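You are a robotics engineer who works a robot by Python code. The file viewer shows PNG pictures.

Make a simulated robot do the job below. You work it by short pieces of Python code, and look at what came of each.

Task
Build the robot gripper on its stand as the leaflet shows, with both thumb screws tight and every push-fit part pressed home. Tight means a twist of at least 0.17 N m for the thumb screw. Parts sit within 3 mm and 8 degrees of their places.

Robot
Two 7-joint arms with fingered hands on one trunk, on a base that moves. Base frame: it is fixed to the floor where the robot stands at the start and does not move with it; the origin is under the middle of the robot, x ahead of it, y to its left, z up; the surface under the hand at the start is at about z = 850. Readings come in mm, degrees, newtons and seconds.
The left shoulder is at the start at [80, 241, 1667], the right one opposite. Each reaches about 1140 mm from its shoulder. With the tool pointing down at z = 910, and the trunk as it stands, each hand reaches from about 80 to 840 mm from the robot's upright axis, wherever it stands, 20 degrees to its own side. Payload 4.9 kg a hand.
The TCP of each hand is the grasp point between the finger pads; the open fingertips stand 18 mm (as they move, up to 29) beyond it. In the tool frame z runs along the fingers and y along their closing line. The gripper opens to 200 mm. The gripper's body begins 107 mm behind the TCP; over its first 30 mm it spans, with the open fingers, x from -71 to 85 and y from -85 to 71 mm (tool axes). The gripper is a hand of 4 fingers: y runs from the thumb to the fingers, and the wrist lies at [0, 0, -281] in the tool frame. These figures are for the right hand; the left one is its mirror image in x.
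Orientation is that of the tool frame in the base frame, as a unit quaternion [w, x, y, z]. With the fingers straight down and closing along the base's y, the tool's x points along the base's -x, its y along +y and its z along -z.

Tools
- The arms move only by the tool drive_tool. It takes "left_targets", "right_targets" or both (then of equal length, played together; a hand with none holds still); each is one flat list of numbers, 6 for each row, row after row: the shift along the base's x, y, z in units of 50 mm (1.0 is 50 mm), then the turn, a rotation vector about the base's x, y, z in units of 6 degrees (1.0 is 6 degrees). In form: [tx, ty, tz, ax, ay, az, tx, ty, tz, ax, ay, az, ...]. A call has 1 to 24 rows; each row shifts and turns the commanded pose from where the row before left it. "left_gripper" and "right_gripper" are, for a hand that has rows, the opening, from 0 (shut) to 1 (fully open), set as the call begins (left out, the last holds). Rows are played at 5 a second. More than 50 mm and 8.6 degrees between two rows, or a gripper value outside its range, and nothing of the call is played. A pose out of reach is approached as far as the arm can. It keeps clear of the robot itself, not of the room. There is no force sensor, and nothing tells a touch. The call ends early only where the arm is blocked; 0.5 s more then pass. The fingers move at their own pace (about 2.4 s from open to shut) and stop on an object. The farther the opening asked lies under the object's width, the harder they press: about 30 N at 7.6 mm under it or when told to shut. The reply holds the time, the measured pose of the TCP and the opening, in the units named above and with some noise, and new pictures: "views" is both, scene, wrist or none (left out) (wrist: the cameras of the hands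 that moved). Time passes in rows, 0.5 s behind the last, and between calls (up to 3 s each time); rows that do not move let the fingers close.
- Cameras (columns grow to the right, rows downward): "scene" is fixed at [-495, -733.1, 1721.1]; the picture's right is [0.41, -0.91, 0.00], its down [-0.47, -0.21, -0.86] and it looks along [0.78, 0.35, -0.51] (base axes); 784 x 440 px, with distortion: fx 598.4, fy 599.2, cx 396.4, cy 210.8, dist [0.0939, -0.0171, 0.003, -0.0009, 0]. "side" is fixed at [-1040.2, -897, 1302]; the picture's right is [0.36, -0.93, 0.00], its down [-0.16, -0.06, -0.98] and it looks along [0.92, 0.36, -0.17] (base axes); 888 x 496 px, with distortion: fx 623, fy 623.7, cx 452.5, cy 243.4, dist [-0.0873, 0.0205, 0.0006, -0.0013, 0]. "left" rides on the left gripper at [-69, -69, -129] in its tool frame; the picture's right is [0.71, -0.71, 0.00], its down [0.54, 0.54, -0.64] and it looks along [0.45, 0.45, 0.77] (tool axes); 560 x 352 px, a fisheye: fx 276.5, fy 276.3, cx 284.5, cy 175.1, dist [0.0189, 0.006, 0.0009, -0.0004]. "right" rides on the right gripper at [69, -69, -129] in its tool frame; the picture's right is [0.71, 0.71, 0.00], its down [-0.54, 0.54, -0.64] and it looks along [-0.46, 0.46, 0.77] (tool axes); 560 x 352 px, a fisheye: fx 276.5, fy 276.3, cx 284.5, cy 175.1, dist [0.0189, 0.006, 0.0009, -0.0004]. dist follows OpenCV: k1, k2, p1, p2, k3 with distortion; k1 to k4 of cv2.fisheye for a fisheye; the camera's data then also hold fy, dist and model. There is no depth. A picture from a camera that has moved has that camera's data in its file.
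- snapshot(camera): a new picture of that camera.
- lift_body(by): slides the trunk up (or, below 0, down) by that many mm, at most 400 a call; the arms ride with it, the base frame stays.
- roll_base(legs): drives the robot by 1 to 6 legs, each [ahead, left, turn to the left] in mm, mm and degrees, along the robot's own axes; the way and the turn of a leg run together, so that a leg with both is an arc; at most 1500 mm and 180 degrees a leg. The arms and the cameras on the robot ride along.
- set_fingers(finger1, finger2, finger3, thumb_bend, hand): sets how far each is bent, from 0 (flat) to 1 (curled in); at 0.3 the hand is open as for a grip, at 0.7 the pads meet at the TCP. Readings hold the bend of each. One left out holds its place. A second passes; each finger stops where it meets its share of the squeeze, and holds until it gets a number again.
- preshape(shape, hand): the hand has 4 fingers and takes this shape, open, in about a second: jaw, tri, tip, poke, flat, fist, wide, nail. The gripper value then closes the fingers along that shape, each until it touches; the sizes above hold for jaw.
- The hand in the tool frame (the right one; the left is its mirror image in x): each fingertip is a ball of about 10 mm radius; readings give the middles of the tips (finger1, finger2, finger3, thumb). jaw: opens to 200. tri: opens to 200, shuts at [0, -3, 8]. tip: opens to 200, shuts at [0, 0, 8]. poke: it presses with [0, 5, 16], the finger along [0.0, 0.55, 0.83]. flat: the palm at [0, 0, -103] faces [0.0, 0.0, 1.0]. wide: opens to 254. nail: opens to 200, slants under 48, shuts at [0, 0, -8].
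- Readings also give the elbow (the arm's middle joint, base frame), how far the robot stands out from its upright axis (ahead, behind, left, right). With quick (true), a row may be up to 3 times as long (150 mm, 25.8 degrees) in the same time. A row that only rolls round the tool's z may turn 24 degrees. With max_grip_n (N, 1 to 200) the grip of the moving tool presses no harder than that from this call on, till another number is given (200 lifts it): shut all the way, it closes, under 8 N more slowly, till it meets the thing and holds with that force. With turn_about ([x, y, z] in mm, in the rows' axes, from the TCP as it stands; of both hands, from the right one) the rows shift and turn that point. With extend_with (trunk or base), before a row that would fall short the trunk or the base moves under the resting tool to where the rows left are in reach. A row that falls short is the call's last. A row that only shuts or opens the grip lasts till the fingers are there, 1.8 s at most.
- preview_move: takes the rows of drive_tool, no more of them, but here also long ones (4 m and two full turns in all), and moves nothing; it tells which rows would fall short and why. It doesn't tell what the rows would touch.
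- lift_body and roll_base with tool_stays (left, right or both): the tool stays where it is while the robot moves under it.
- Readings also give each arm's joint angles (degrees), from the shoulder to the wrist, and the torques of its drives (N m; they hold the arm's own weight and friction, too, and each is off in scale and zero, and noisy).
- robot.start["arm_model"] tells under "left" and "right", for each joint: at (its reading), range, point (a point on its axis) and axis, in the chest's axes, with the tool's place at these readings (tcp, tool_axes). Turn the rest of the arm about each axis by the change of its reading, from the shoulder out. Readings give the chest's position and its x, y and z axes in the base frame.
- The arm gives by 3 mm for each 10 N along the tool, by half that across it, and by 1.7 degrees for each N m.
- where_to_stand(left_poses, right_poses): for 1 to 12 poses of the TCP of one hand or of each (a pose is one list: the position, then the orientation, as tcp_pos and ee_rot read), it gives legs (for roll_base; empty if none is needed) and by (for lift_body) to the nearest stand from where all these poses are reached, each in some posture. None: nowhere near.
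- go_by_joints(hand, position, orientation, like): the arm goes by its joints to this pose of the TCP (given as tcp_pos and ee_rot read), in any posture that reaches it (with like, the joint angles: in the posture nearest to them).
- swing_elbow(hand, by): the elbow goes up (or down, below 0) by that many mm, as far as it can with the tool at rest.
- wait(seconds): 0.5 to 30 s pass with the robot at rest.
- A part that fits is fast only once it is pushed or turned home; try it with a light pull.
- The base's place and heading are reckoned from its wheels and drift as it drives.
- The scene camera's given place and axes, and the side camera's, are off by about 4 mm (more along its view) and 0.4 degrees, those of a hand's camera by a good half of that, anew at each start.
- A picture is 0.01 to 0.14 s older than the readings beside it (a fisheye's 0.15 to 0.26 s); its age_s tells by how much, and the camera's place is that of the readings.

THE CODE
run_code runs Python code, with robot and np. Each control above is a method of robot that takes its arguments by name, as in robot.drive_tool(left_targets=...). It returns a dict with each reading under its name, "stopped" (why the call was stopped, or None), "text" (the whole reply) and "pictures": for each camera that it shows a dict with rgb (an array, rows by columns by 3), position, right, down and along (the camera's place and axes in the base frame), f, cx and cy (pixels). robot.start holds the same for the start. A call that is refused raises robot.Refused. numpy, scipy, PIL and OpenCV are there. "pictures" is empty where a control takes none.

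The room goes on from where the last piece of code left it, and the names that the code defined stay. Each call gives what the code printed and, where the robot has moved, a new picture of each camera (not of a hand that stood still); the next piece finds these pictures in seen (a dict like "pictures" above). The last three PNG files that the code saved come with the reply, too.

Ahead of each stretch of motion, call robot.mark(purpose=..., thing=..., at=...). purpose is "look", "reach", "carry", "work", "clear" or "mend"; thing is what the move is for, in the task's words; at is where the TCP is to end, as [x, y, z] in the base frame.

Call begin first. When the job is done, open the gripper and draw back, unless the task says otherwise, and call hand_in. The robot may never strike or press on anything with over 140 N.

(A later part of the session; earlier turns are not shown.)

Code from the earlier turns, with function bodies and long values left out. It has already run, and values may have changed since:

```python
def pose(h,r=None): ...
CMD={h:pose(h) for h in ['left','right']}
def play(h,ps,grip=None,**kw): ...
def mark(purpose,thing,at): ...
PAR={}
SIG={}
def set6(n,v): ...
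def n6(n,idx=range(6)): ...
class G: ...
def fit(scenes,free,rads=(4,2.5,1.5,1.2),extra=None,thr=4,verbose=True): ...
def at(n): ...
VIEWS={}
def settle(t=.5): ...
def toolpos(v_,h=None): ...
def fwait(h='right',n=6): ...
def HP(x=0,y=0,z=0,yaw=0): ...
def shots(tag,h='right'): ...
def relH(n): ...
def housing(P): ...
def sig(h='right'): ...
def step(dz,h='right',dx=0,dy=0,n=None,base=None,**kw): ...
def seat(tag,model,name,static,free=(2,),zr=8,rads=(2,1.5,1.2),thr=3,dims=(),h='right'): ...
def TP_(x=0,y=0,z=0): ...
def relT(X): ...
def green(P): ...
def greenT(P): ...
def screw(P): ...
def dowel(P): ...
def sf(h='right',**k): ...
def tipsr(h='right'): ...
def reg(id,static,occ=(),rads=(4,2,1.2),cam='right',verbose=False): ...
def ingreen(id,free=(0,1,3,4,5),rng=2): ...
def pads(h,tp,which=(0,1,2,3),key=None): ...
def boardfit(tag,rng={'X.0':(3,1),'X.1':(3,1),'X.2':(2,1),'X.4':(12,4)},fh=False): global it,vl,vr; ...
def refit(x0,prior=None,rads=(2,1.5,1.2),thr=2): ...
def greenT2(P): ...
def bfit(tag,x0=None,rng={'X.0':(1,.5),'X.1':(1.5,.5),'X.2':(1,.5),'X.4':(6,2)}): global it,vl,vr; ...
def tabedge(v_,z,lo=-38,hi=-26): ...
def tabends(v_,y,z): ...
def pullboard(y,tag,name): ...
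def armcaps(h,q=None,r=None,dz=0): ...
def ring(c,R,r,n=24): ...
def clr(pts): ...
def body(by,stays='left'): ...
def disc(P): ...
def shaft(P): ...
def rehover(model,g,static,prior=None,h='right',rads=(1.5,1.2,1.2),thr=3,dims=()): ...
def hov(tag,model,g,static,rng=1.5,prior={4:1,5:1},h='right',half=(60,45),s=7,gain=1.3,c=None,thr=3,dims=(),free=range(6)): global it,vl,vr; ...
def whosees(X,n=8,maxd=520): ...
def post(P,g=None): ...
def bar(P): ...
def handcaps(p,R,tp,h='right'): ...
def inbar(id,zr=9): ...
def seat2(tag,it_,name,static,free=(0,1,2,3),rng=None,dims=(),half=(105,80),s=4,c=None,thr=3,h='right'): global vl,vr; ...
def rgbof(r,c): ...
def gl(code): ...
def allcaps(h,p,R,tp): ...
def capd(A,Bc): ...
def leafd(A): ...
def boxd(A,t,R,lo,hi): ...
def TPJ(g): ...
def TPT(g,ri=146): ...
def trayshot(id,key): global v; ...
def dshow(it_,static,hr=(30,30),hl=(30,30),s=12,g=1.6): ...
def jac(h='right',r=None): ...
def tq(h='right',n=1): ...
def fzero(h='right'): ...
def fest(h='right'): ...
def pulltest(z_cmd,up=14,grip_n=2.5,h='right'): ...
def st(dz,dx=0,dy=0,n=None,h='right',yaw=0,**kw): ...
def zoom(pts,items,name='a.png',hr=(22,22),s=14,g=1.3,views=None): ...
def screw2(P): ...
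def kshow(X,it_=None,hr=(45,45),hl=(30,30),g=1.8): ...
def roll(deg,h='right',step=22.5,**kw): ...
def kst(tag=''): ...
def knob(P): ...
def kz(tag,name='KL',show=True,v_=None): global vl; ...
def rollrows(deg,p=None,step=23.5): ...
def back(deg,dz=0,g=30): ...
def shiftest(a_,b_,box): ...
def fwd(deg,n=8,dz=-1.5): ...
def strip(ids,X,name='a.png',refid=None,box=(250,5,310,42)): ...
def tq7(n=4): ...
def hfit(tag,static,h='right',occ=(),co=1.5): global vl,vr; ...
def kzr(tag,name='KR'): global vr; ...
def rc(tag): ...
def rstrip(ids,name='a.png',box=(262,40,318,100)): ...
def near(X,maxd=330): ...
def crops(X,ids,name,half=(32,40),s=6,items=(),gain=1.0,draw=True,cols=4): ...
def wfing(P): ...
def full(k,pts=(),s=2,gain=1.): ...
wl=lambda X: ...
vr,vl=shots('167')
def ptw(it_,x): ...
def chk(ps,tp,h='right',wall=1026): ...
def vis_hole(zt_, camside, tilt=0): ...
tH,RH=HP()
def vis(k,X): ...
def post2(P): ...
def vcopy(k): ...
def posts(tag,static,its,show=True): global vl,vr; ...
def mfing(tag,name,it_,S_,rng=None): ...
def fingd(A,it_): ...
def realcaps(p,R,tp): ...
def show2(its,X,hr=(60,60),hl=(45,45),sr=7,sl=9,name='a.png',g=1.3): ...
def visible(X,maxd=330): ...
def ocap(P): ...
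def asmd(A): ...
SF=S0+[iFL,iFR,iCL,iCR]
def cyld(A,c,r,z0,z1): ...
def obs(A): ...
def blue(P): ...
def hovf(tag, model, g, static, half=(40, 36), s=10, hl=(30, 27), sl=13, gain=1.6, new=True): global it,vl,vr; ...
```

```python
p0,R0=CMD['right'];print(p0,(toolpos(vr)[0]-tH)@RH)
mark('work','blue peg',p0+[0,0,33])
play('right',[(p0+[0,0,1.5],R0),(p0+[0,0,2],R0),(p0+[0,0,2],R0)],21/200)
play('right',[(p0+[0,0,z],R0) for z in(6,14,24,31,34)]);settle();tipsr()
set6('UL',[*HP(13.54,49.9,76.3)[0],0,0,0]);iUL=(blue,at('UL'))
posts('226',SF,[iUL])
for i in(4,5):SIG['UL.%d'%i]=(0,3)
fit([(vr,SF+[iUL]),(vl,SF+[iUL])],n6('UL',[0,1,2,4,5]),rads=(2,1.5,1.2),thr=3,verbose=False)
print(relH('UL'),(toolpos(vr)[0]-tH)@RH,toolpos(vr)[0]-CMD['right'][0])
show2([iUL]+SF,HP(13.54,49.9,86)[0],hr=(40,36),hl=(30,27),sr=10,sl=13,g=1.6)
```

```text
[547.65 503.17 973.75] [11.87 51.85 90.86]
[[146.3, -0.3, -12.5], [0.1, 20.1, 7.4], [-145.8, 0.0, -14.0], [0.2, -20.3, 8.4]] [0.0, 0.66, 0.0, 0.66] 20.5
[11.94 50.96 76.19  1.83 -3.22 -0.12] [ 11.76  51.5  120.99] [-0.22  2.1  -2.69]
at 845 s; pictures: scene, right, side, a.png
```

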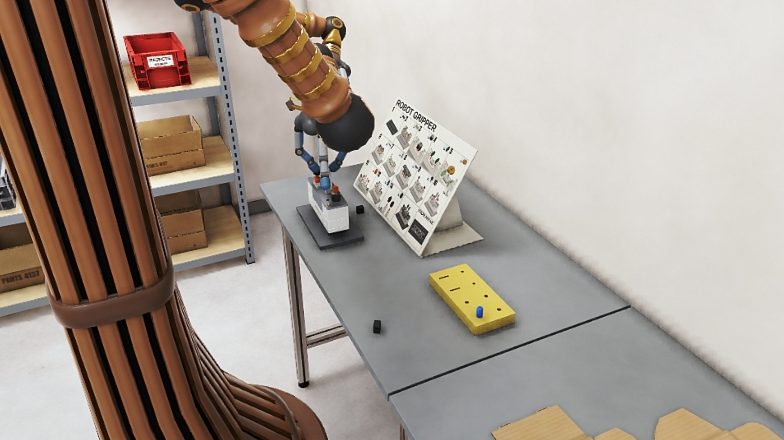

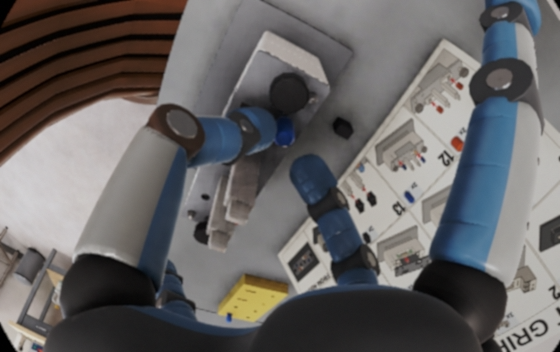

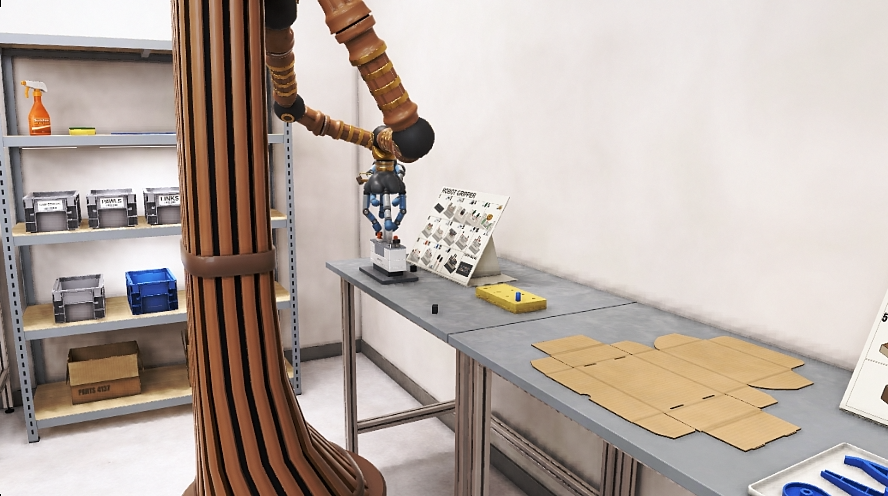

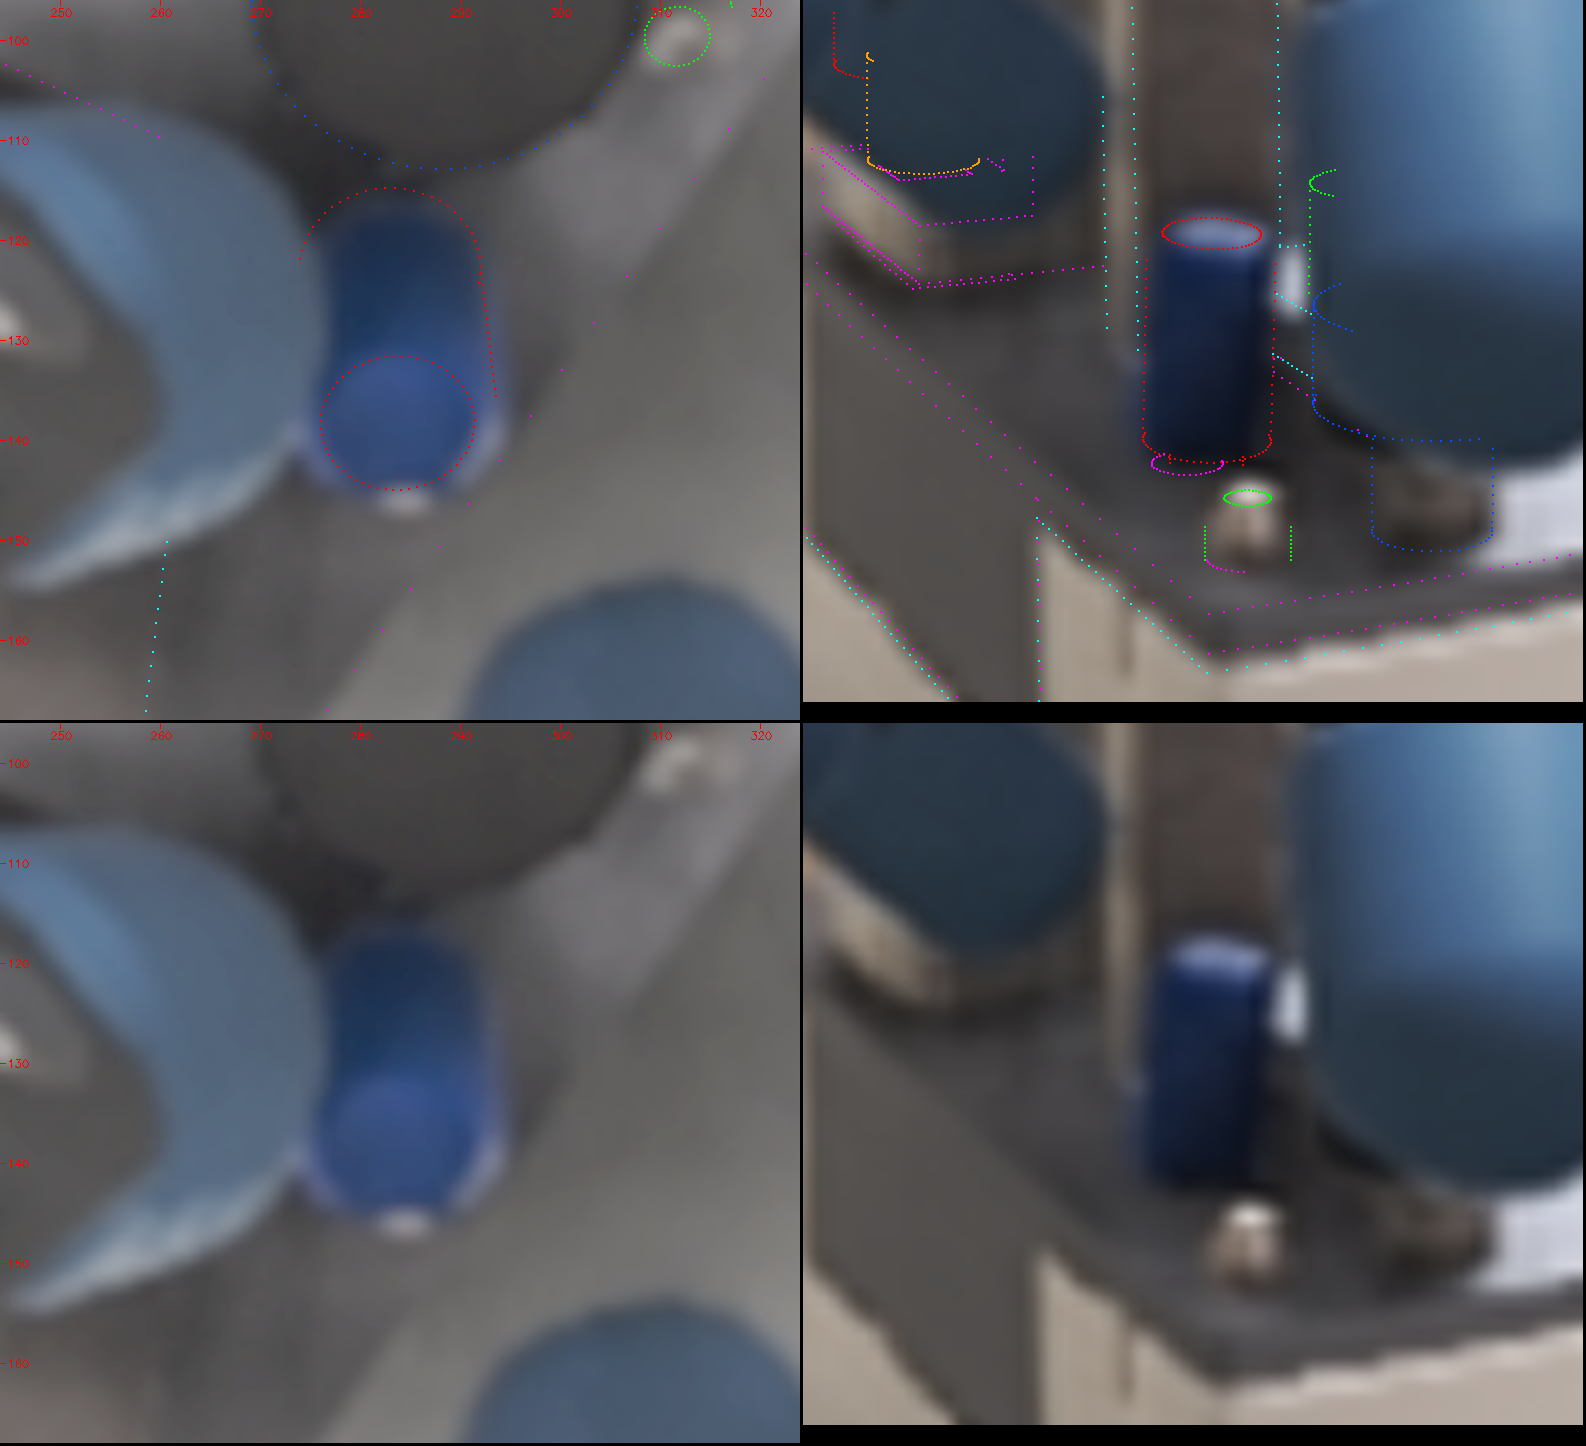

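```python
p0,R0=CMD['right']
mark('work','blue peg',HP(12.2,50.3,98)[0])
play('right',[(p0+[.2,-.2,-z],R0) for z in(6,14,19.5,22.5)]);settle()
posts('227',SF,[iUL]);print((toolpos(vr)[0]-tH)@RH,toolpos(vr)[0]-CMD['right'][0])
for n in n6('UL'): SIG.pop(n,None)
def blue0(P):
    g=G();g.cylinder(0,0,0,P['uh'],P['ur'],12,False,True,4);g.circ(0,0,P['uh']+P['uc'],P['ur2'],12);return g
set6('UL',[*HP(13.3,49.9,76.2)[0],0,1,-6]);iUL=(blue0,at('UL'))
SIG['UL.0']=(PAR['UL.0'],.3);SIG['UL.1']=(PAR['UL.1'],.3)
fit([(VIEWS['R226'],[iUL],SF),(VIEWS['L226'],[iUL],SF),(vr,[iUL],SF),(vl,[iUL],SF)],n6('UL',[0,1,2,4,5]),rads=(2,1.5,1.2),thr=3,verbose=False)
print(relH('UL'))
show2([iUL]+SF,HP(13.54,49.9,86)[0],hr=(40,36),hl=(30,27),sr=10,sl=13,g=1.6)
```

```text
[12.43 50.82 99.38] [ 0.23  1.6  -1.8 ]
[12.85 49.85 75.99  1.83 -4.5  -4.05]
at 847 s; pictures: scene, right, side, a.png
```

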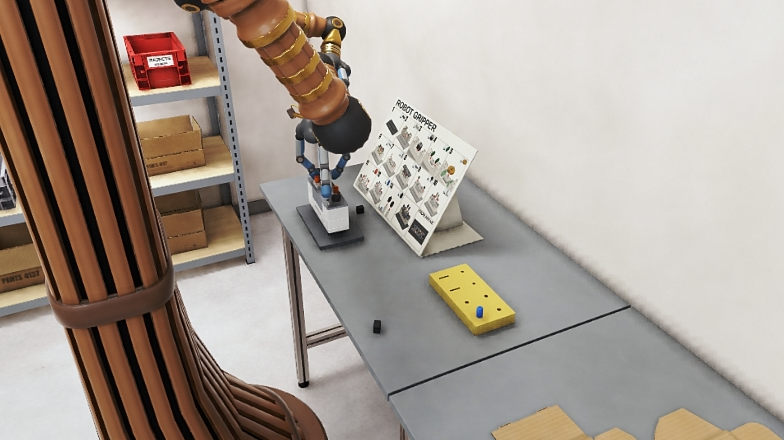

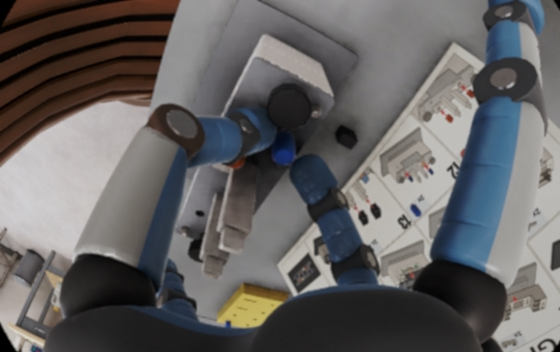

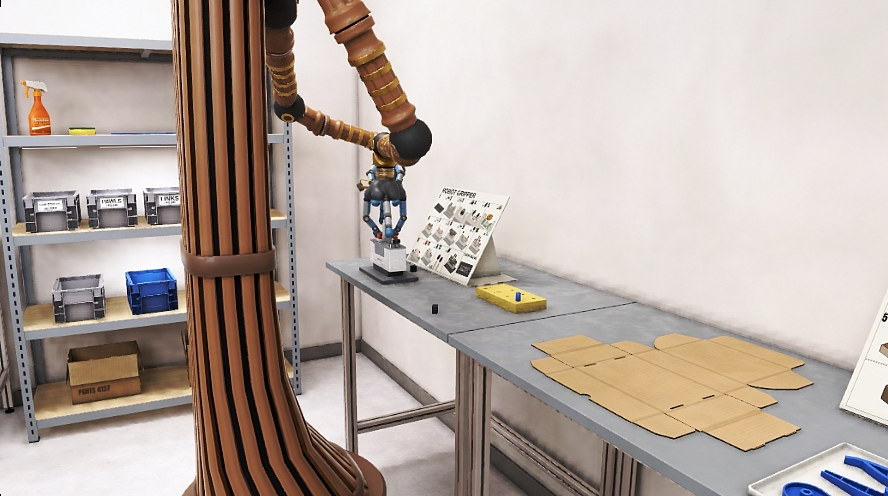

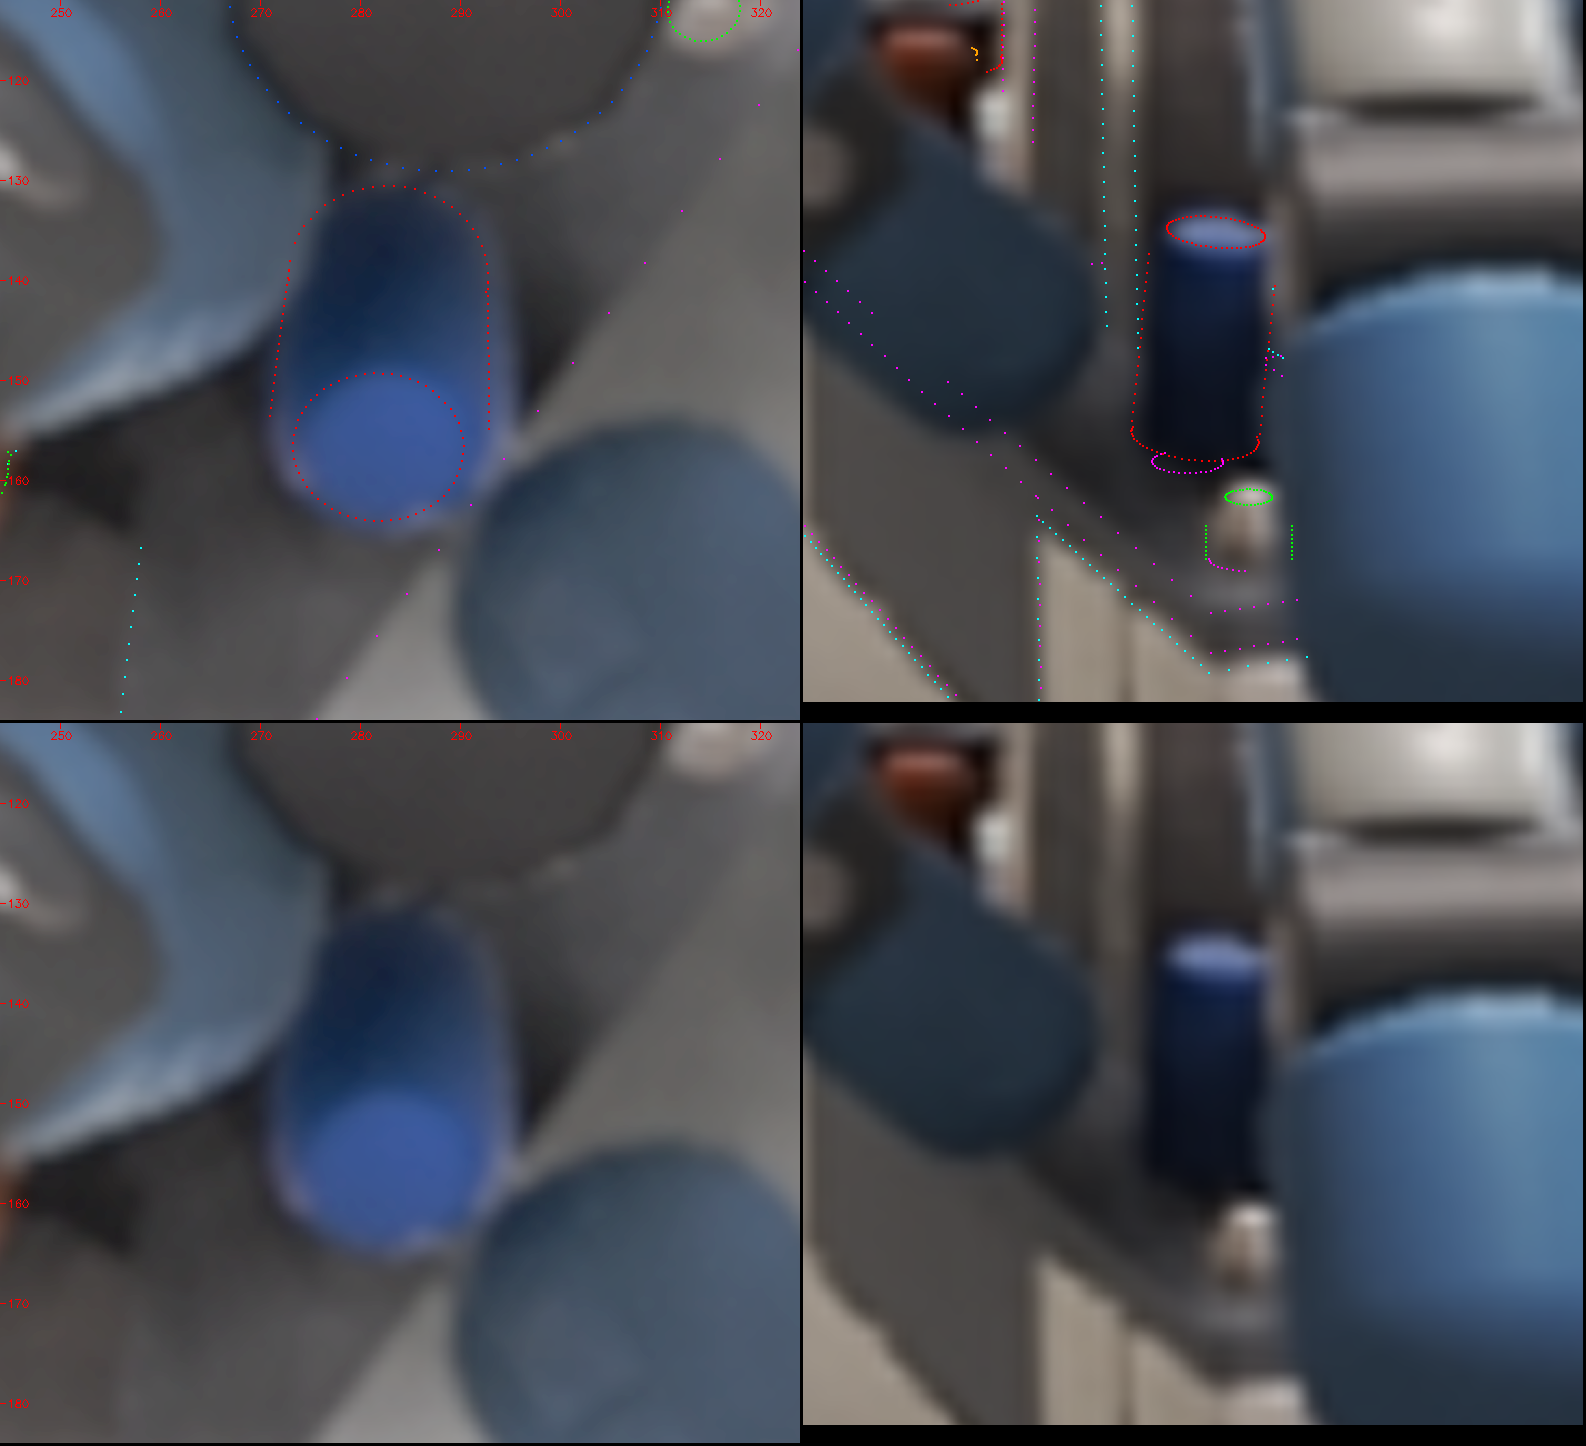

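```python
p0,R0=CMD['right']
play('right',[(p0+[0,-.2,-.8],R0)],0,max_grip_n=7);fwait();tipsr();fzero()
posts('228',SF,[iUL]);print((toolpos(vr)[0]-tH)@RH,toolpos(vr)[0]-CMD['right'][0])
set6('UL',[*HP(13.5,49.9,76.2)[0],0,0,0])
def fitU(n,it_,pr=.3,zs=None):
    SIG[n+'.0']=(PAR[n+'.0'],pr);SIG[n+'.1']=(PAR[n+'.1'],pr)
    for i in(4,5):SIG[n+'.%d'%i]=(0,4)
    fit([(vr,[it_],SF),(vl,[it_],SF)],n6(n,[0,1,2,4,5]),rads=(2,1.5,1.2),thr=3,verbose=False)
    for k in n6(n): SIG.pop(k,None)
    print(n,relH(n))
fitU('UL',iUL)
show2([iUL]+SF,HP(13.54,49.9,86)[0],hr=(40,36),hl=(30,27),sr=10,sl=13,g=1.6)
```

```text
[[114.9, 0.3, 6.8], [0.7, 14.3, 8.2], [-115.8, -0.3, 6.3], [0.0, -15.0, 8.0]] [0.26, 0.69, 0.26, 0.68] 10.2
[12.48 50.99 97.98] [ 0.28  1.97 -2.4 ]
UL [13.59 50.11 76.49  1.83 -4.55 -0.99]
at 849 s; pictures: scene, right, side, a.png
```

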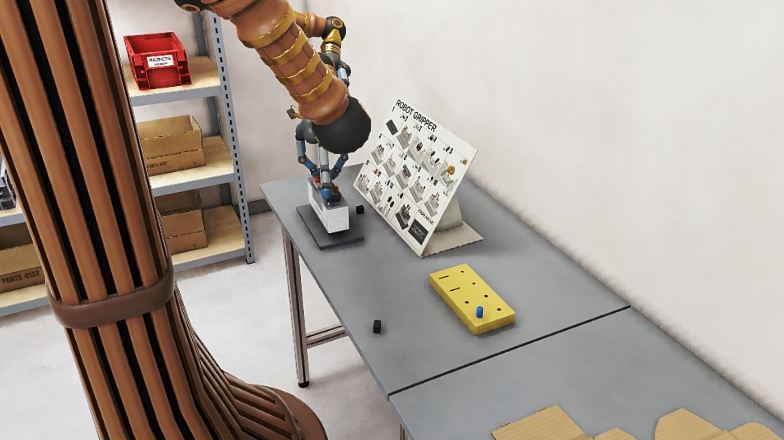

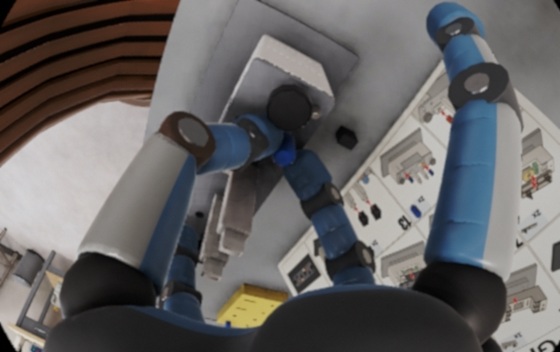

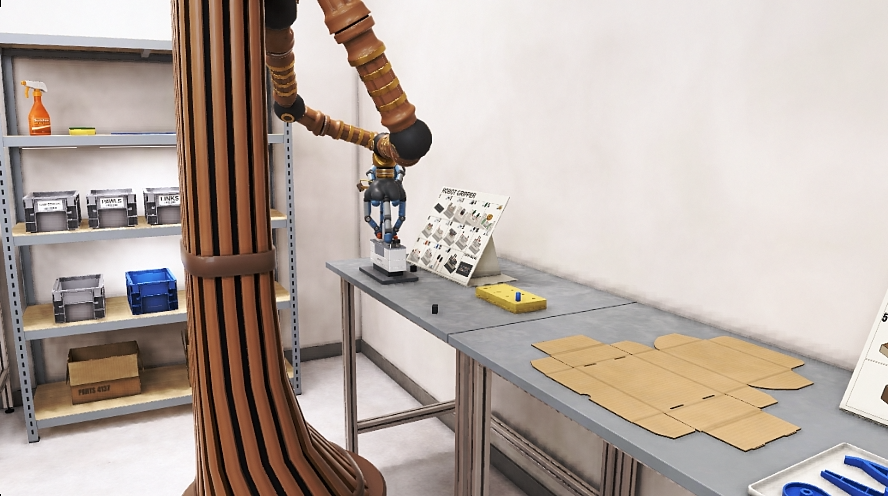

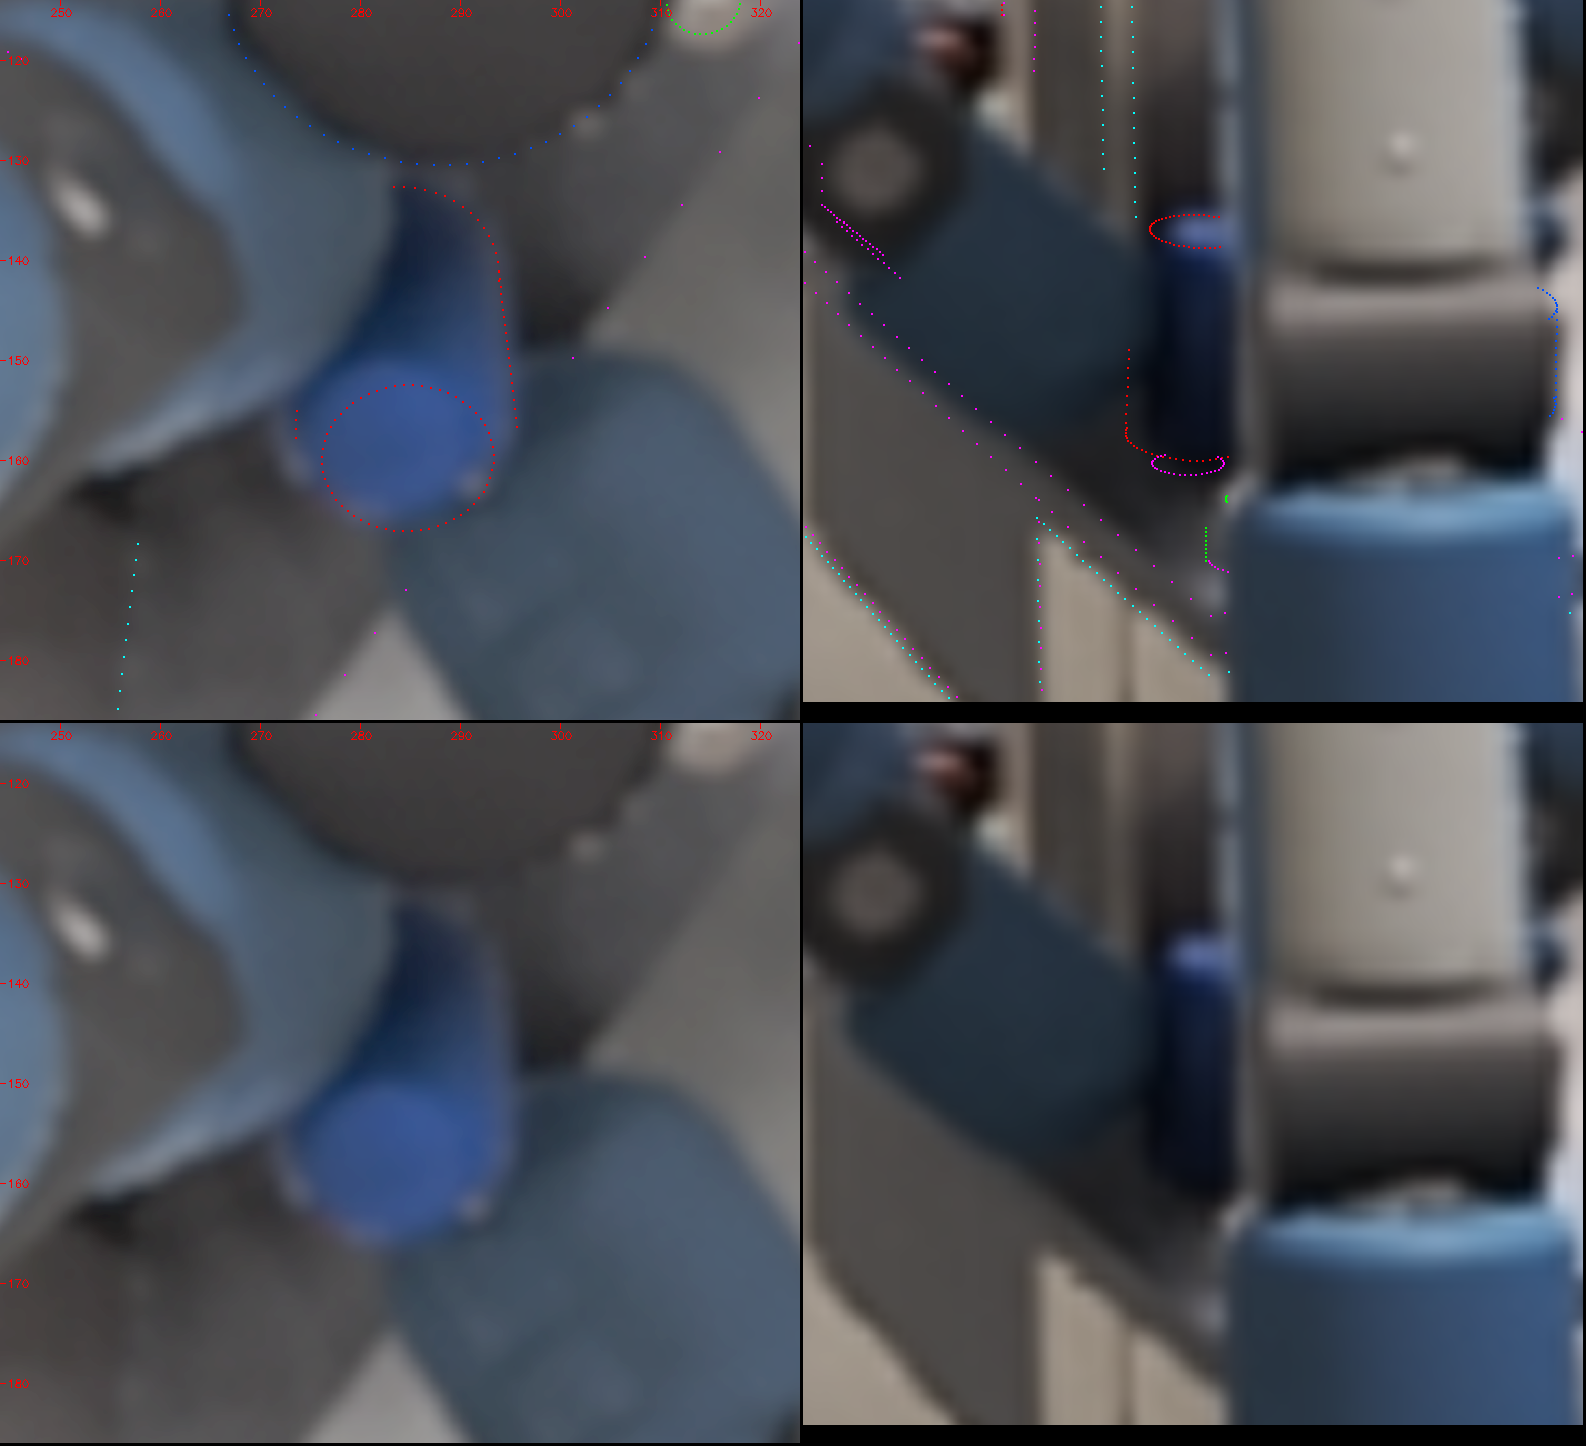

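```python
p0,R0=CMD['right']
play('right',[(p0+[1.,-1.1,0],R0)],0,max_grip_n=24);fwait();tipsr();print(fest())
posts('229',SF,[iUL]);print((toolpos(vr)[0]-tH)@RH,toolpos(vr)[0]-CMD['right'][0])
set6('UL',[*HP(13.5,49.9,76.2)[0],0,0,0])
show2([iUL]+SF,HP(13.54,49.9,86)[0],hr=(40,36),hl=(30,27),sr=10,sl=13,g=1.6)
```

```text
[[116.3, 0.4, 5.7], [0.3, 13.3, 7.9], [-115.9, -0.3, 5.1], [-0.3, -12.8, 7.2]] [0.26, 0.69, 0.26, 0.68] 9.4
[0.28 1.09 2.36]
[12.91 49.8  97.5 ] [-0.33  1.87 -2.88]
at 851 s; pictures: scene, side, a.png
```

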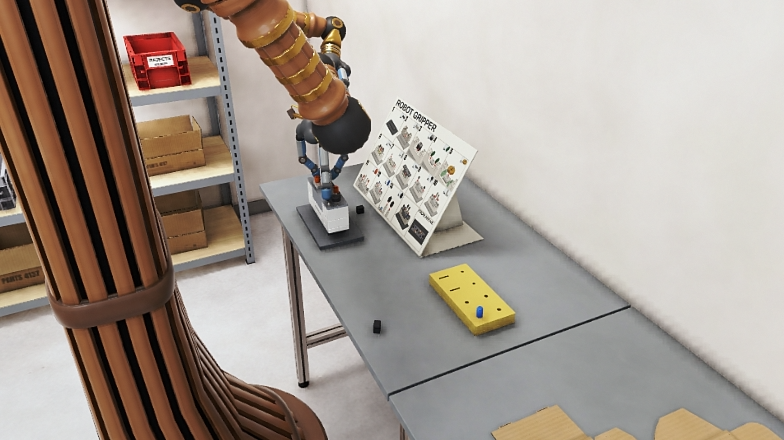

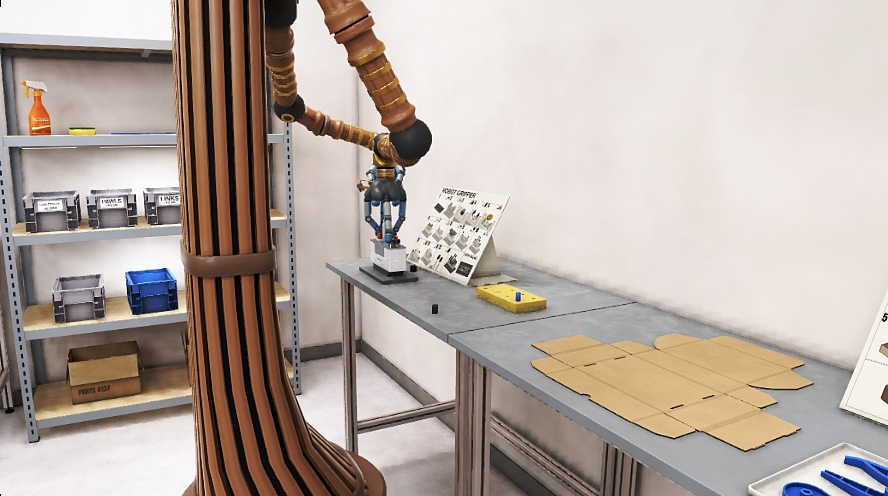

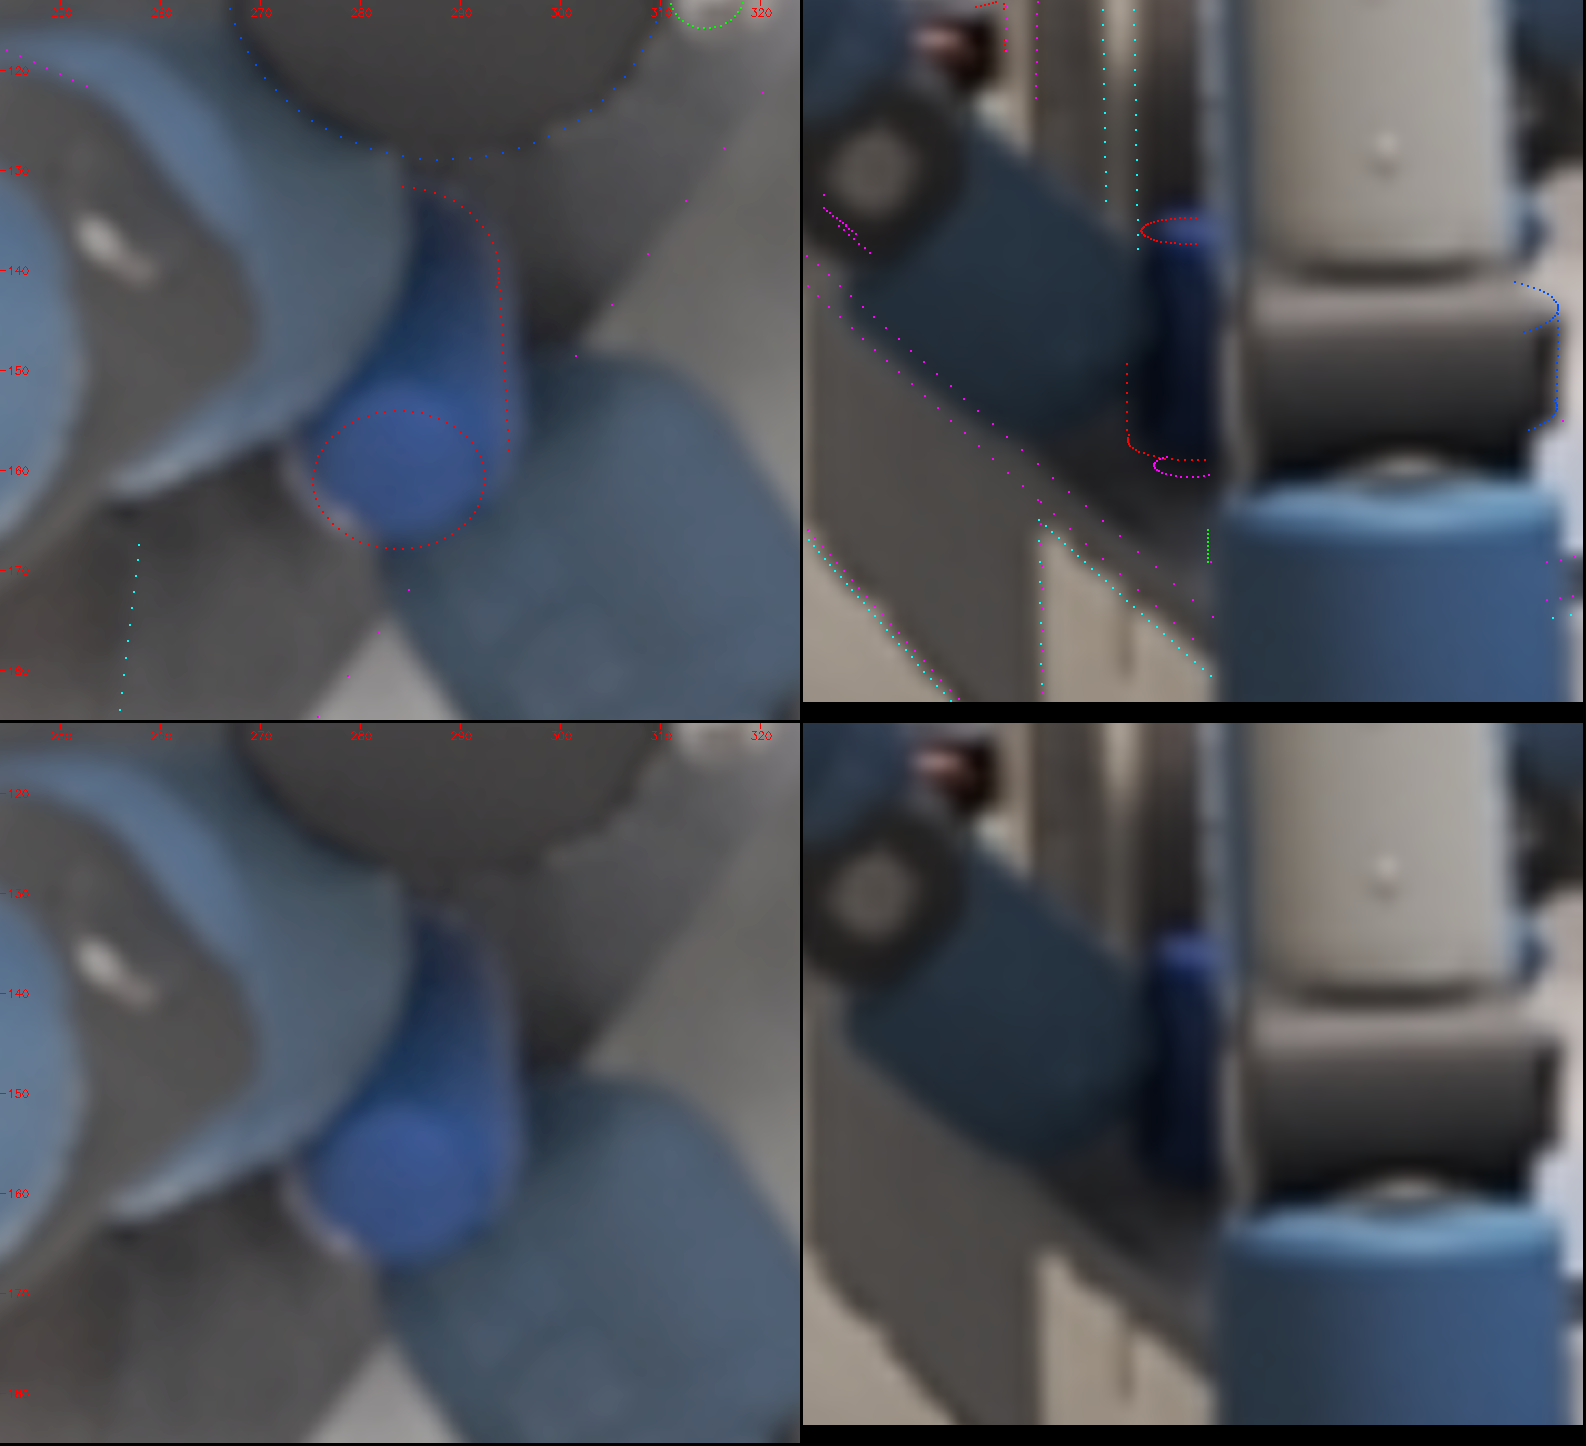

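```python
F=st(-3.2,0.6,-1.3)
for i in range(3):
    if F>17 or pose('right')[0][2]<976.5: break
    F=st(-3.2,0,-.3)
settle();tipsr();print(fest())
posts('230',SF,[iUL]);print((toolpos(vr)[0]-tH)@RH,toolpos(vr)[0]-CMD['right'][0])
set6('UL',[*HP(13.5,49.9,73.4)[0],0,0,0])
show2([iUL]+SF,HP(13.54,49.9,86)[0],hr=(40,36),hl=(30,27),sr=10,sl=13,g=1.6)
```

```text
cmdz 981.2 z 984.0 yield 2.8 F [-0.5  1.   6.8] gap 9.5 xyerr [-1.7  3.4]
cmdz 978.0 z 980.3 yield 2.3 F [0.3 1.4 7.6] gap 9.9 xyerr [-1.1  4. ]
cmdz 974.8 z 979.5 yield 4.7 F [-0.6  3.6 11.9] gap 10.0 xyerr [-1.6  2. ]
cmdz 971.6 z 978.8 yield 7.2 F [-0.2  1.9 19.2] gap 10.0 xyerr [-0.5  3.6]
[[116.3, 0.4, 5.7], [0.3, 13.3, 7.9], [-115.9, -0.3, 5.1], [-0.3, -12.8, 7.2]] [0.26, 0.69, 0.26, 0.67] 10.0
[-0.15  2.68 18.07]
[13.64 48.72 93.04] [-0.23  2.96  5.46]
at 854 s; pictures: scene, right, side, a.png
```

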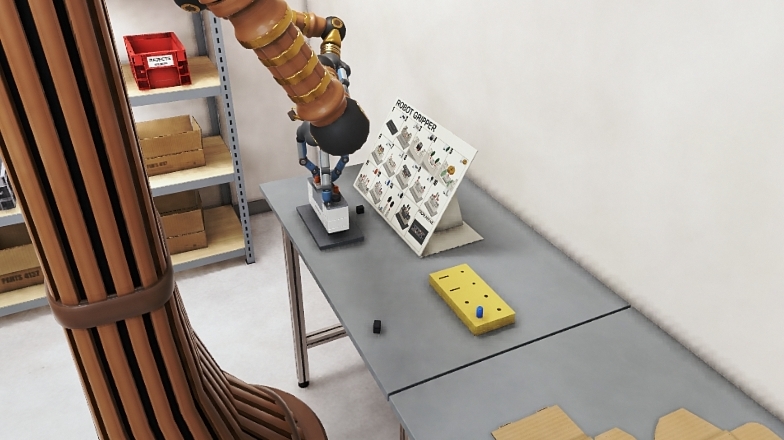

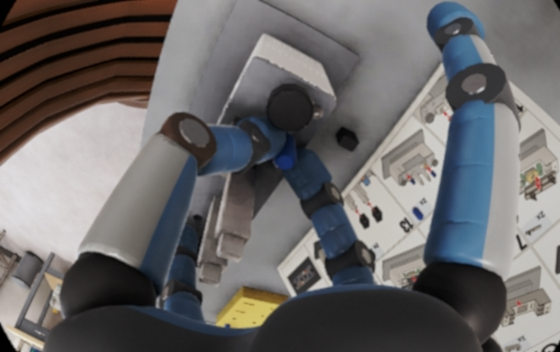

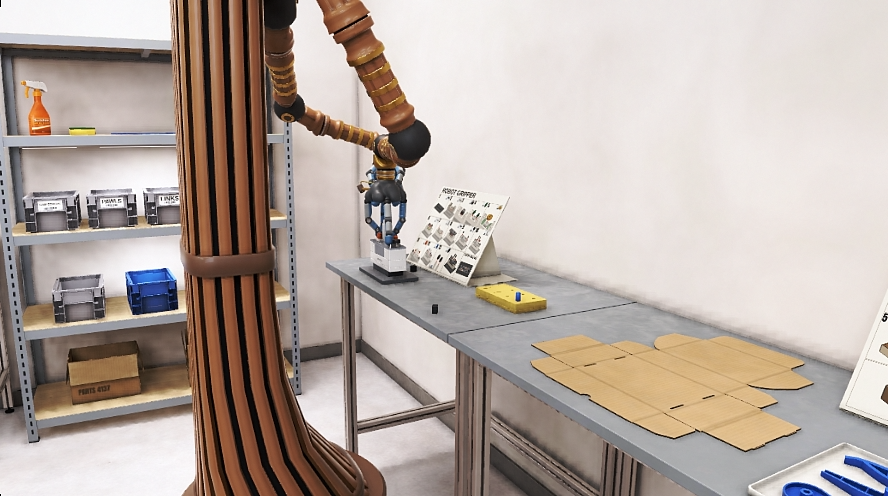

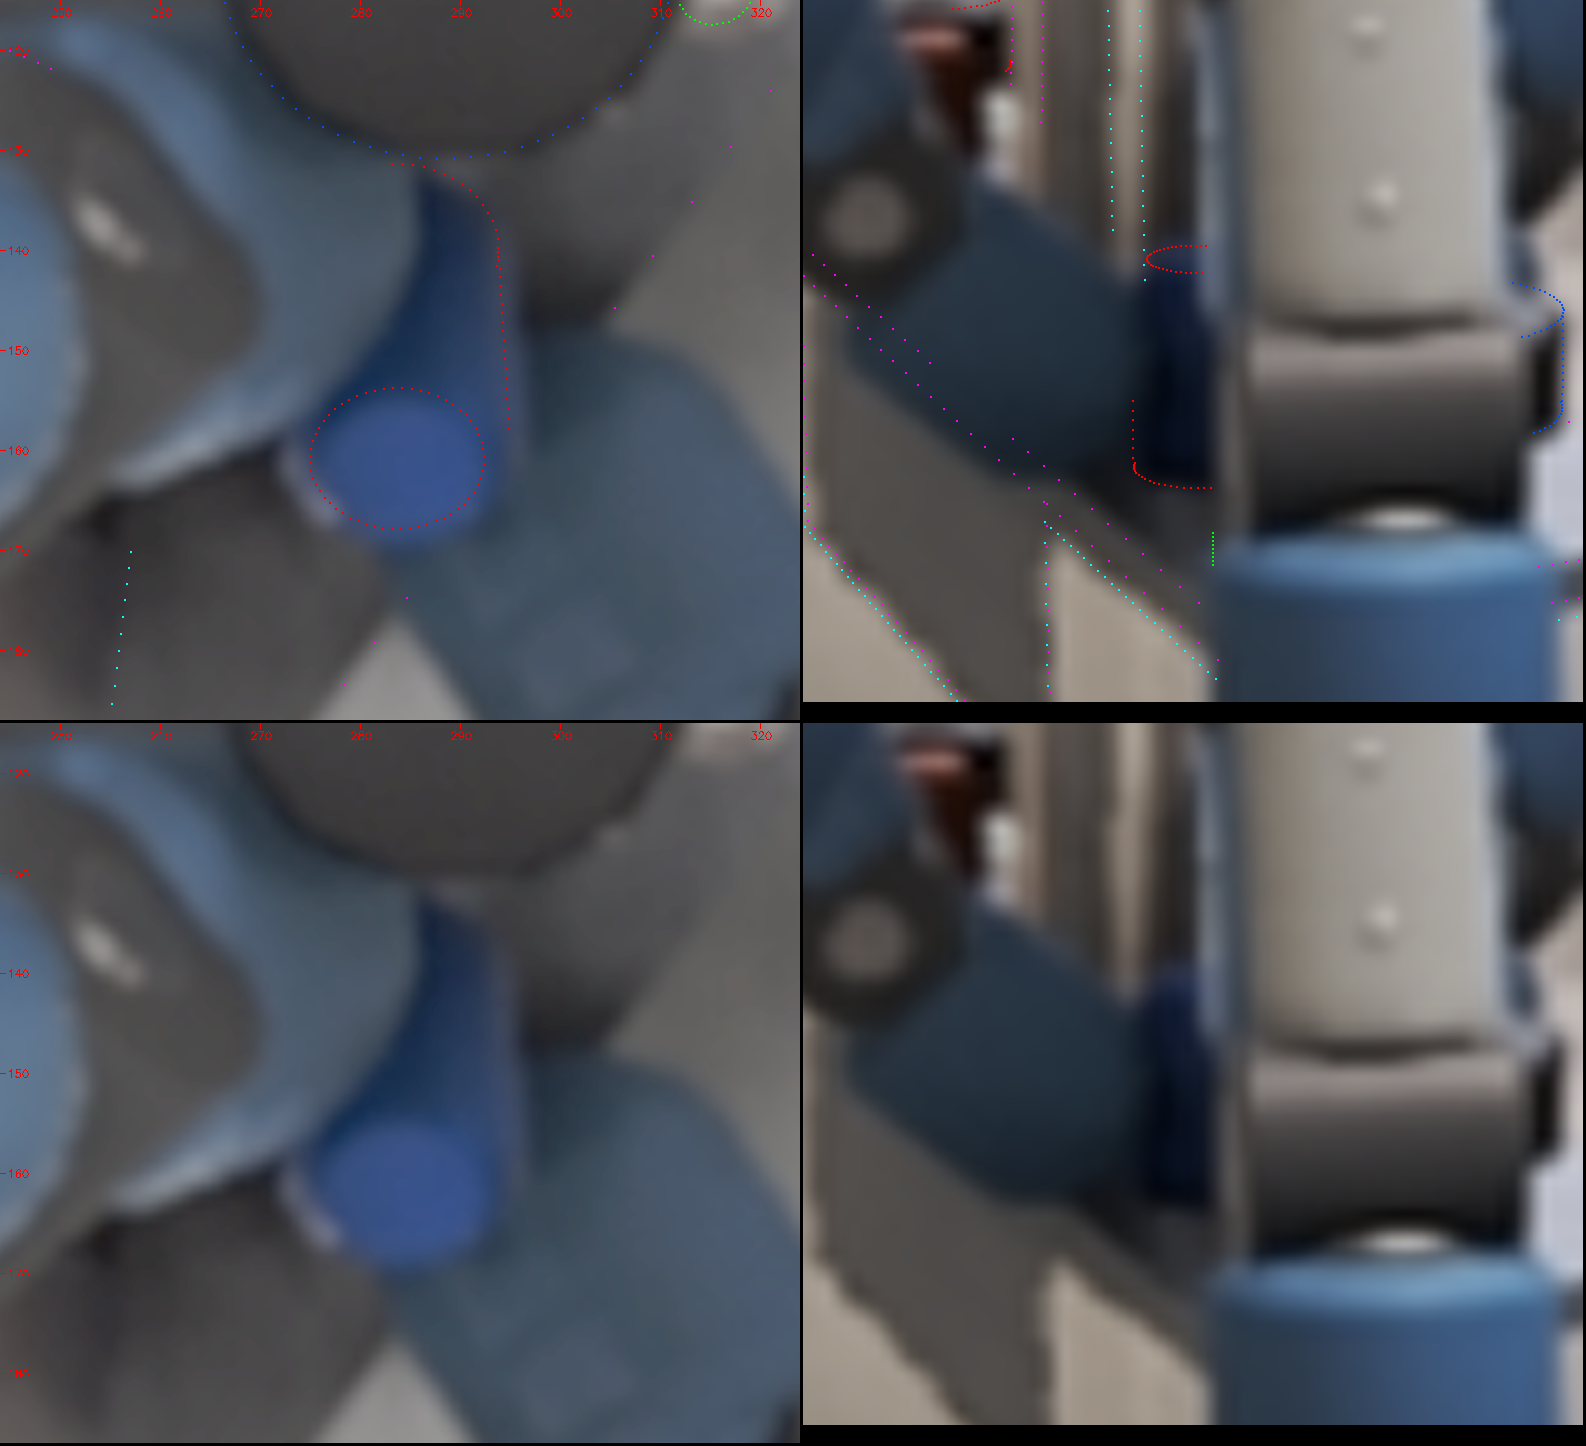

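```python
st(9,-.3,1.,n=2)
p0,R0=CMD['right']
play('right',[(p0,R0)],0,max_grip_n=3);settle();tipsr();print(fest())
st(3);st(3)
posts('231',SF,[iUL]);print((toolpos(vr)[0]-tH)@RH,toolpos(vr)[0]-CMD['right'][0]);tipsr()
show2([iUL]+SF,HP(13.54,49.9,86)[0],hr=(40,36),hl=(30,27),sr=10,sl=13,g=1.6)
```

```text
cmdz 980.6 z 981.0 yield 0.4 F [1.  1.4 2.5] gap 10.1 xyerr [-0.9  1.9]
[[121.4, 0.3, 3.8], [-0.9, 14.0, 7.5], [-121.4, 0.0, 3.8], [-0.5, -13.0, 6.7]] [0.23, 0.68, 0.23, 0.67] 10.7
[0.94 0.51 5.16]
cmdz 983.6 z 981.6 yield -2.0 F [ 0.1 -0.6  1.1] gap 9.5 xyerr [-0.5  2.4]
cmdz 986.6 z 983.6 yield -3.0 F [-0.2 -0.2 -1. ] gap 9.6 xyerr [-1.4  2.9]
[14.26 48.09 97.97] [ 0.66  1.32 -4.61]
[[131.2, 0.4, -2.3], [0.0, 14.2, 7.6], [-130.8, 0.6, -2.0], [0.3, -15.1, 8.5]] [0.16, 0.68, 0.15, 0.68] 9.6
at 857 s; pictures: scene, right, side, a.png
```

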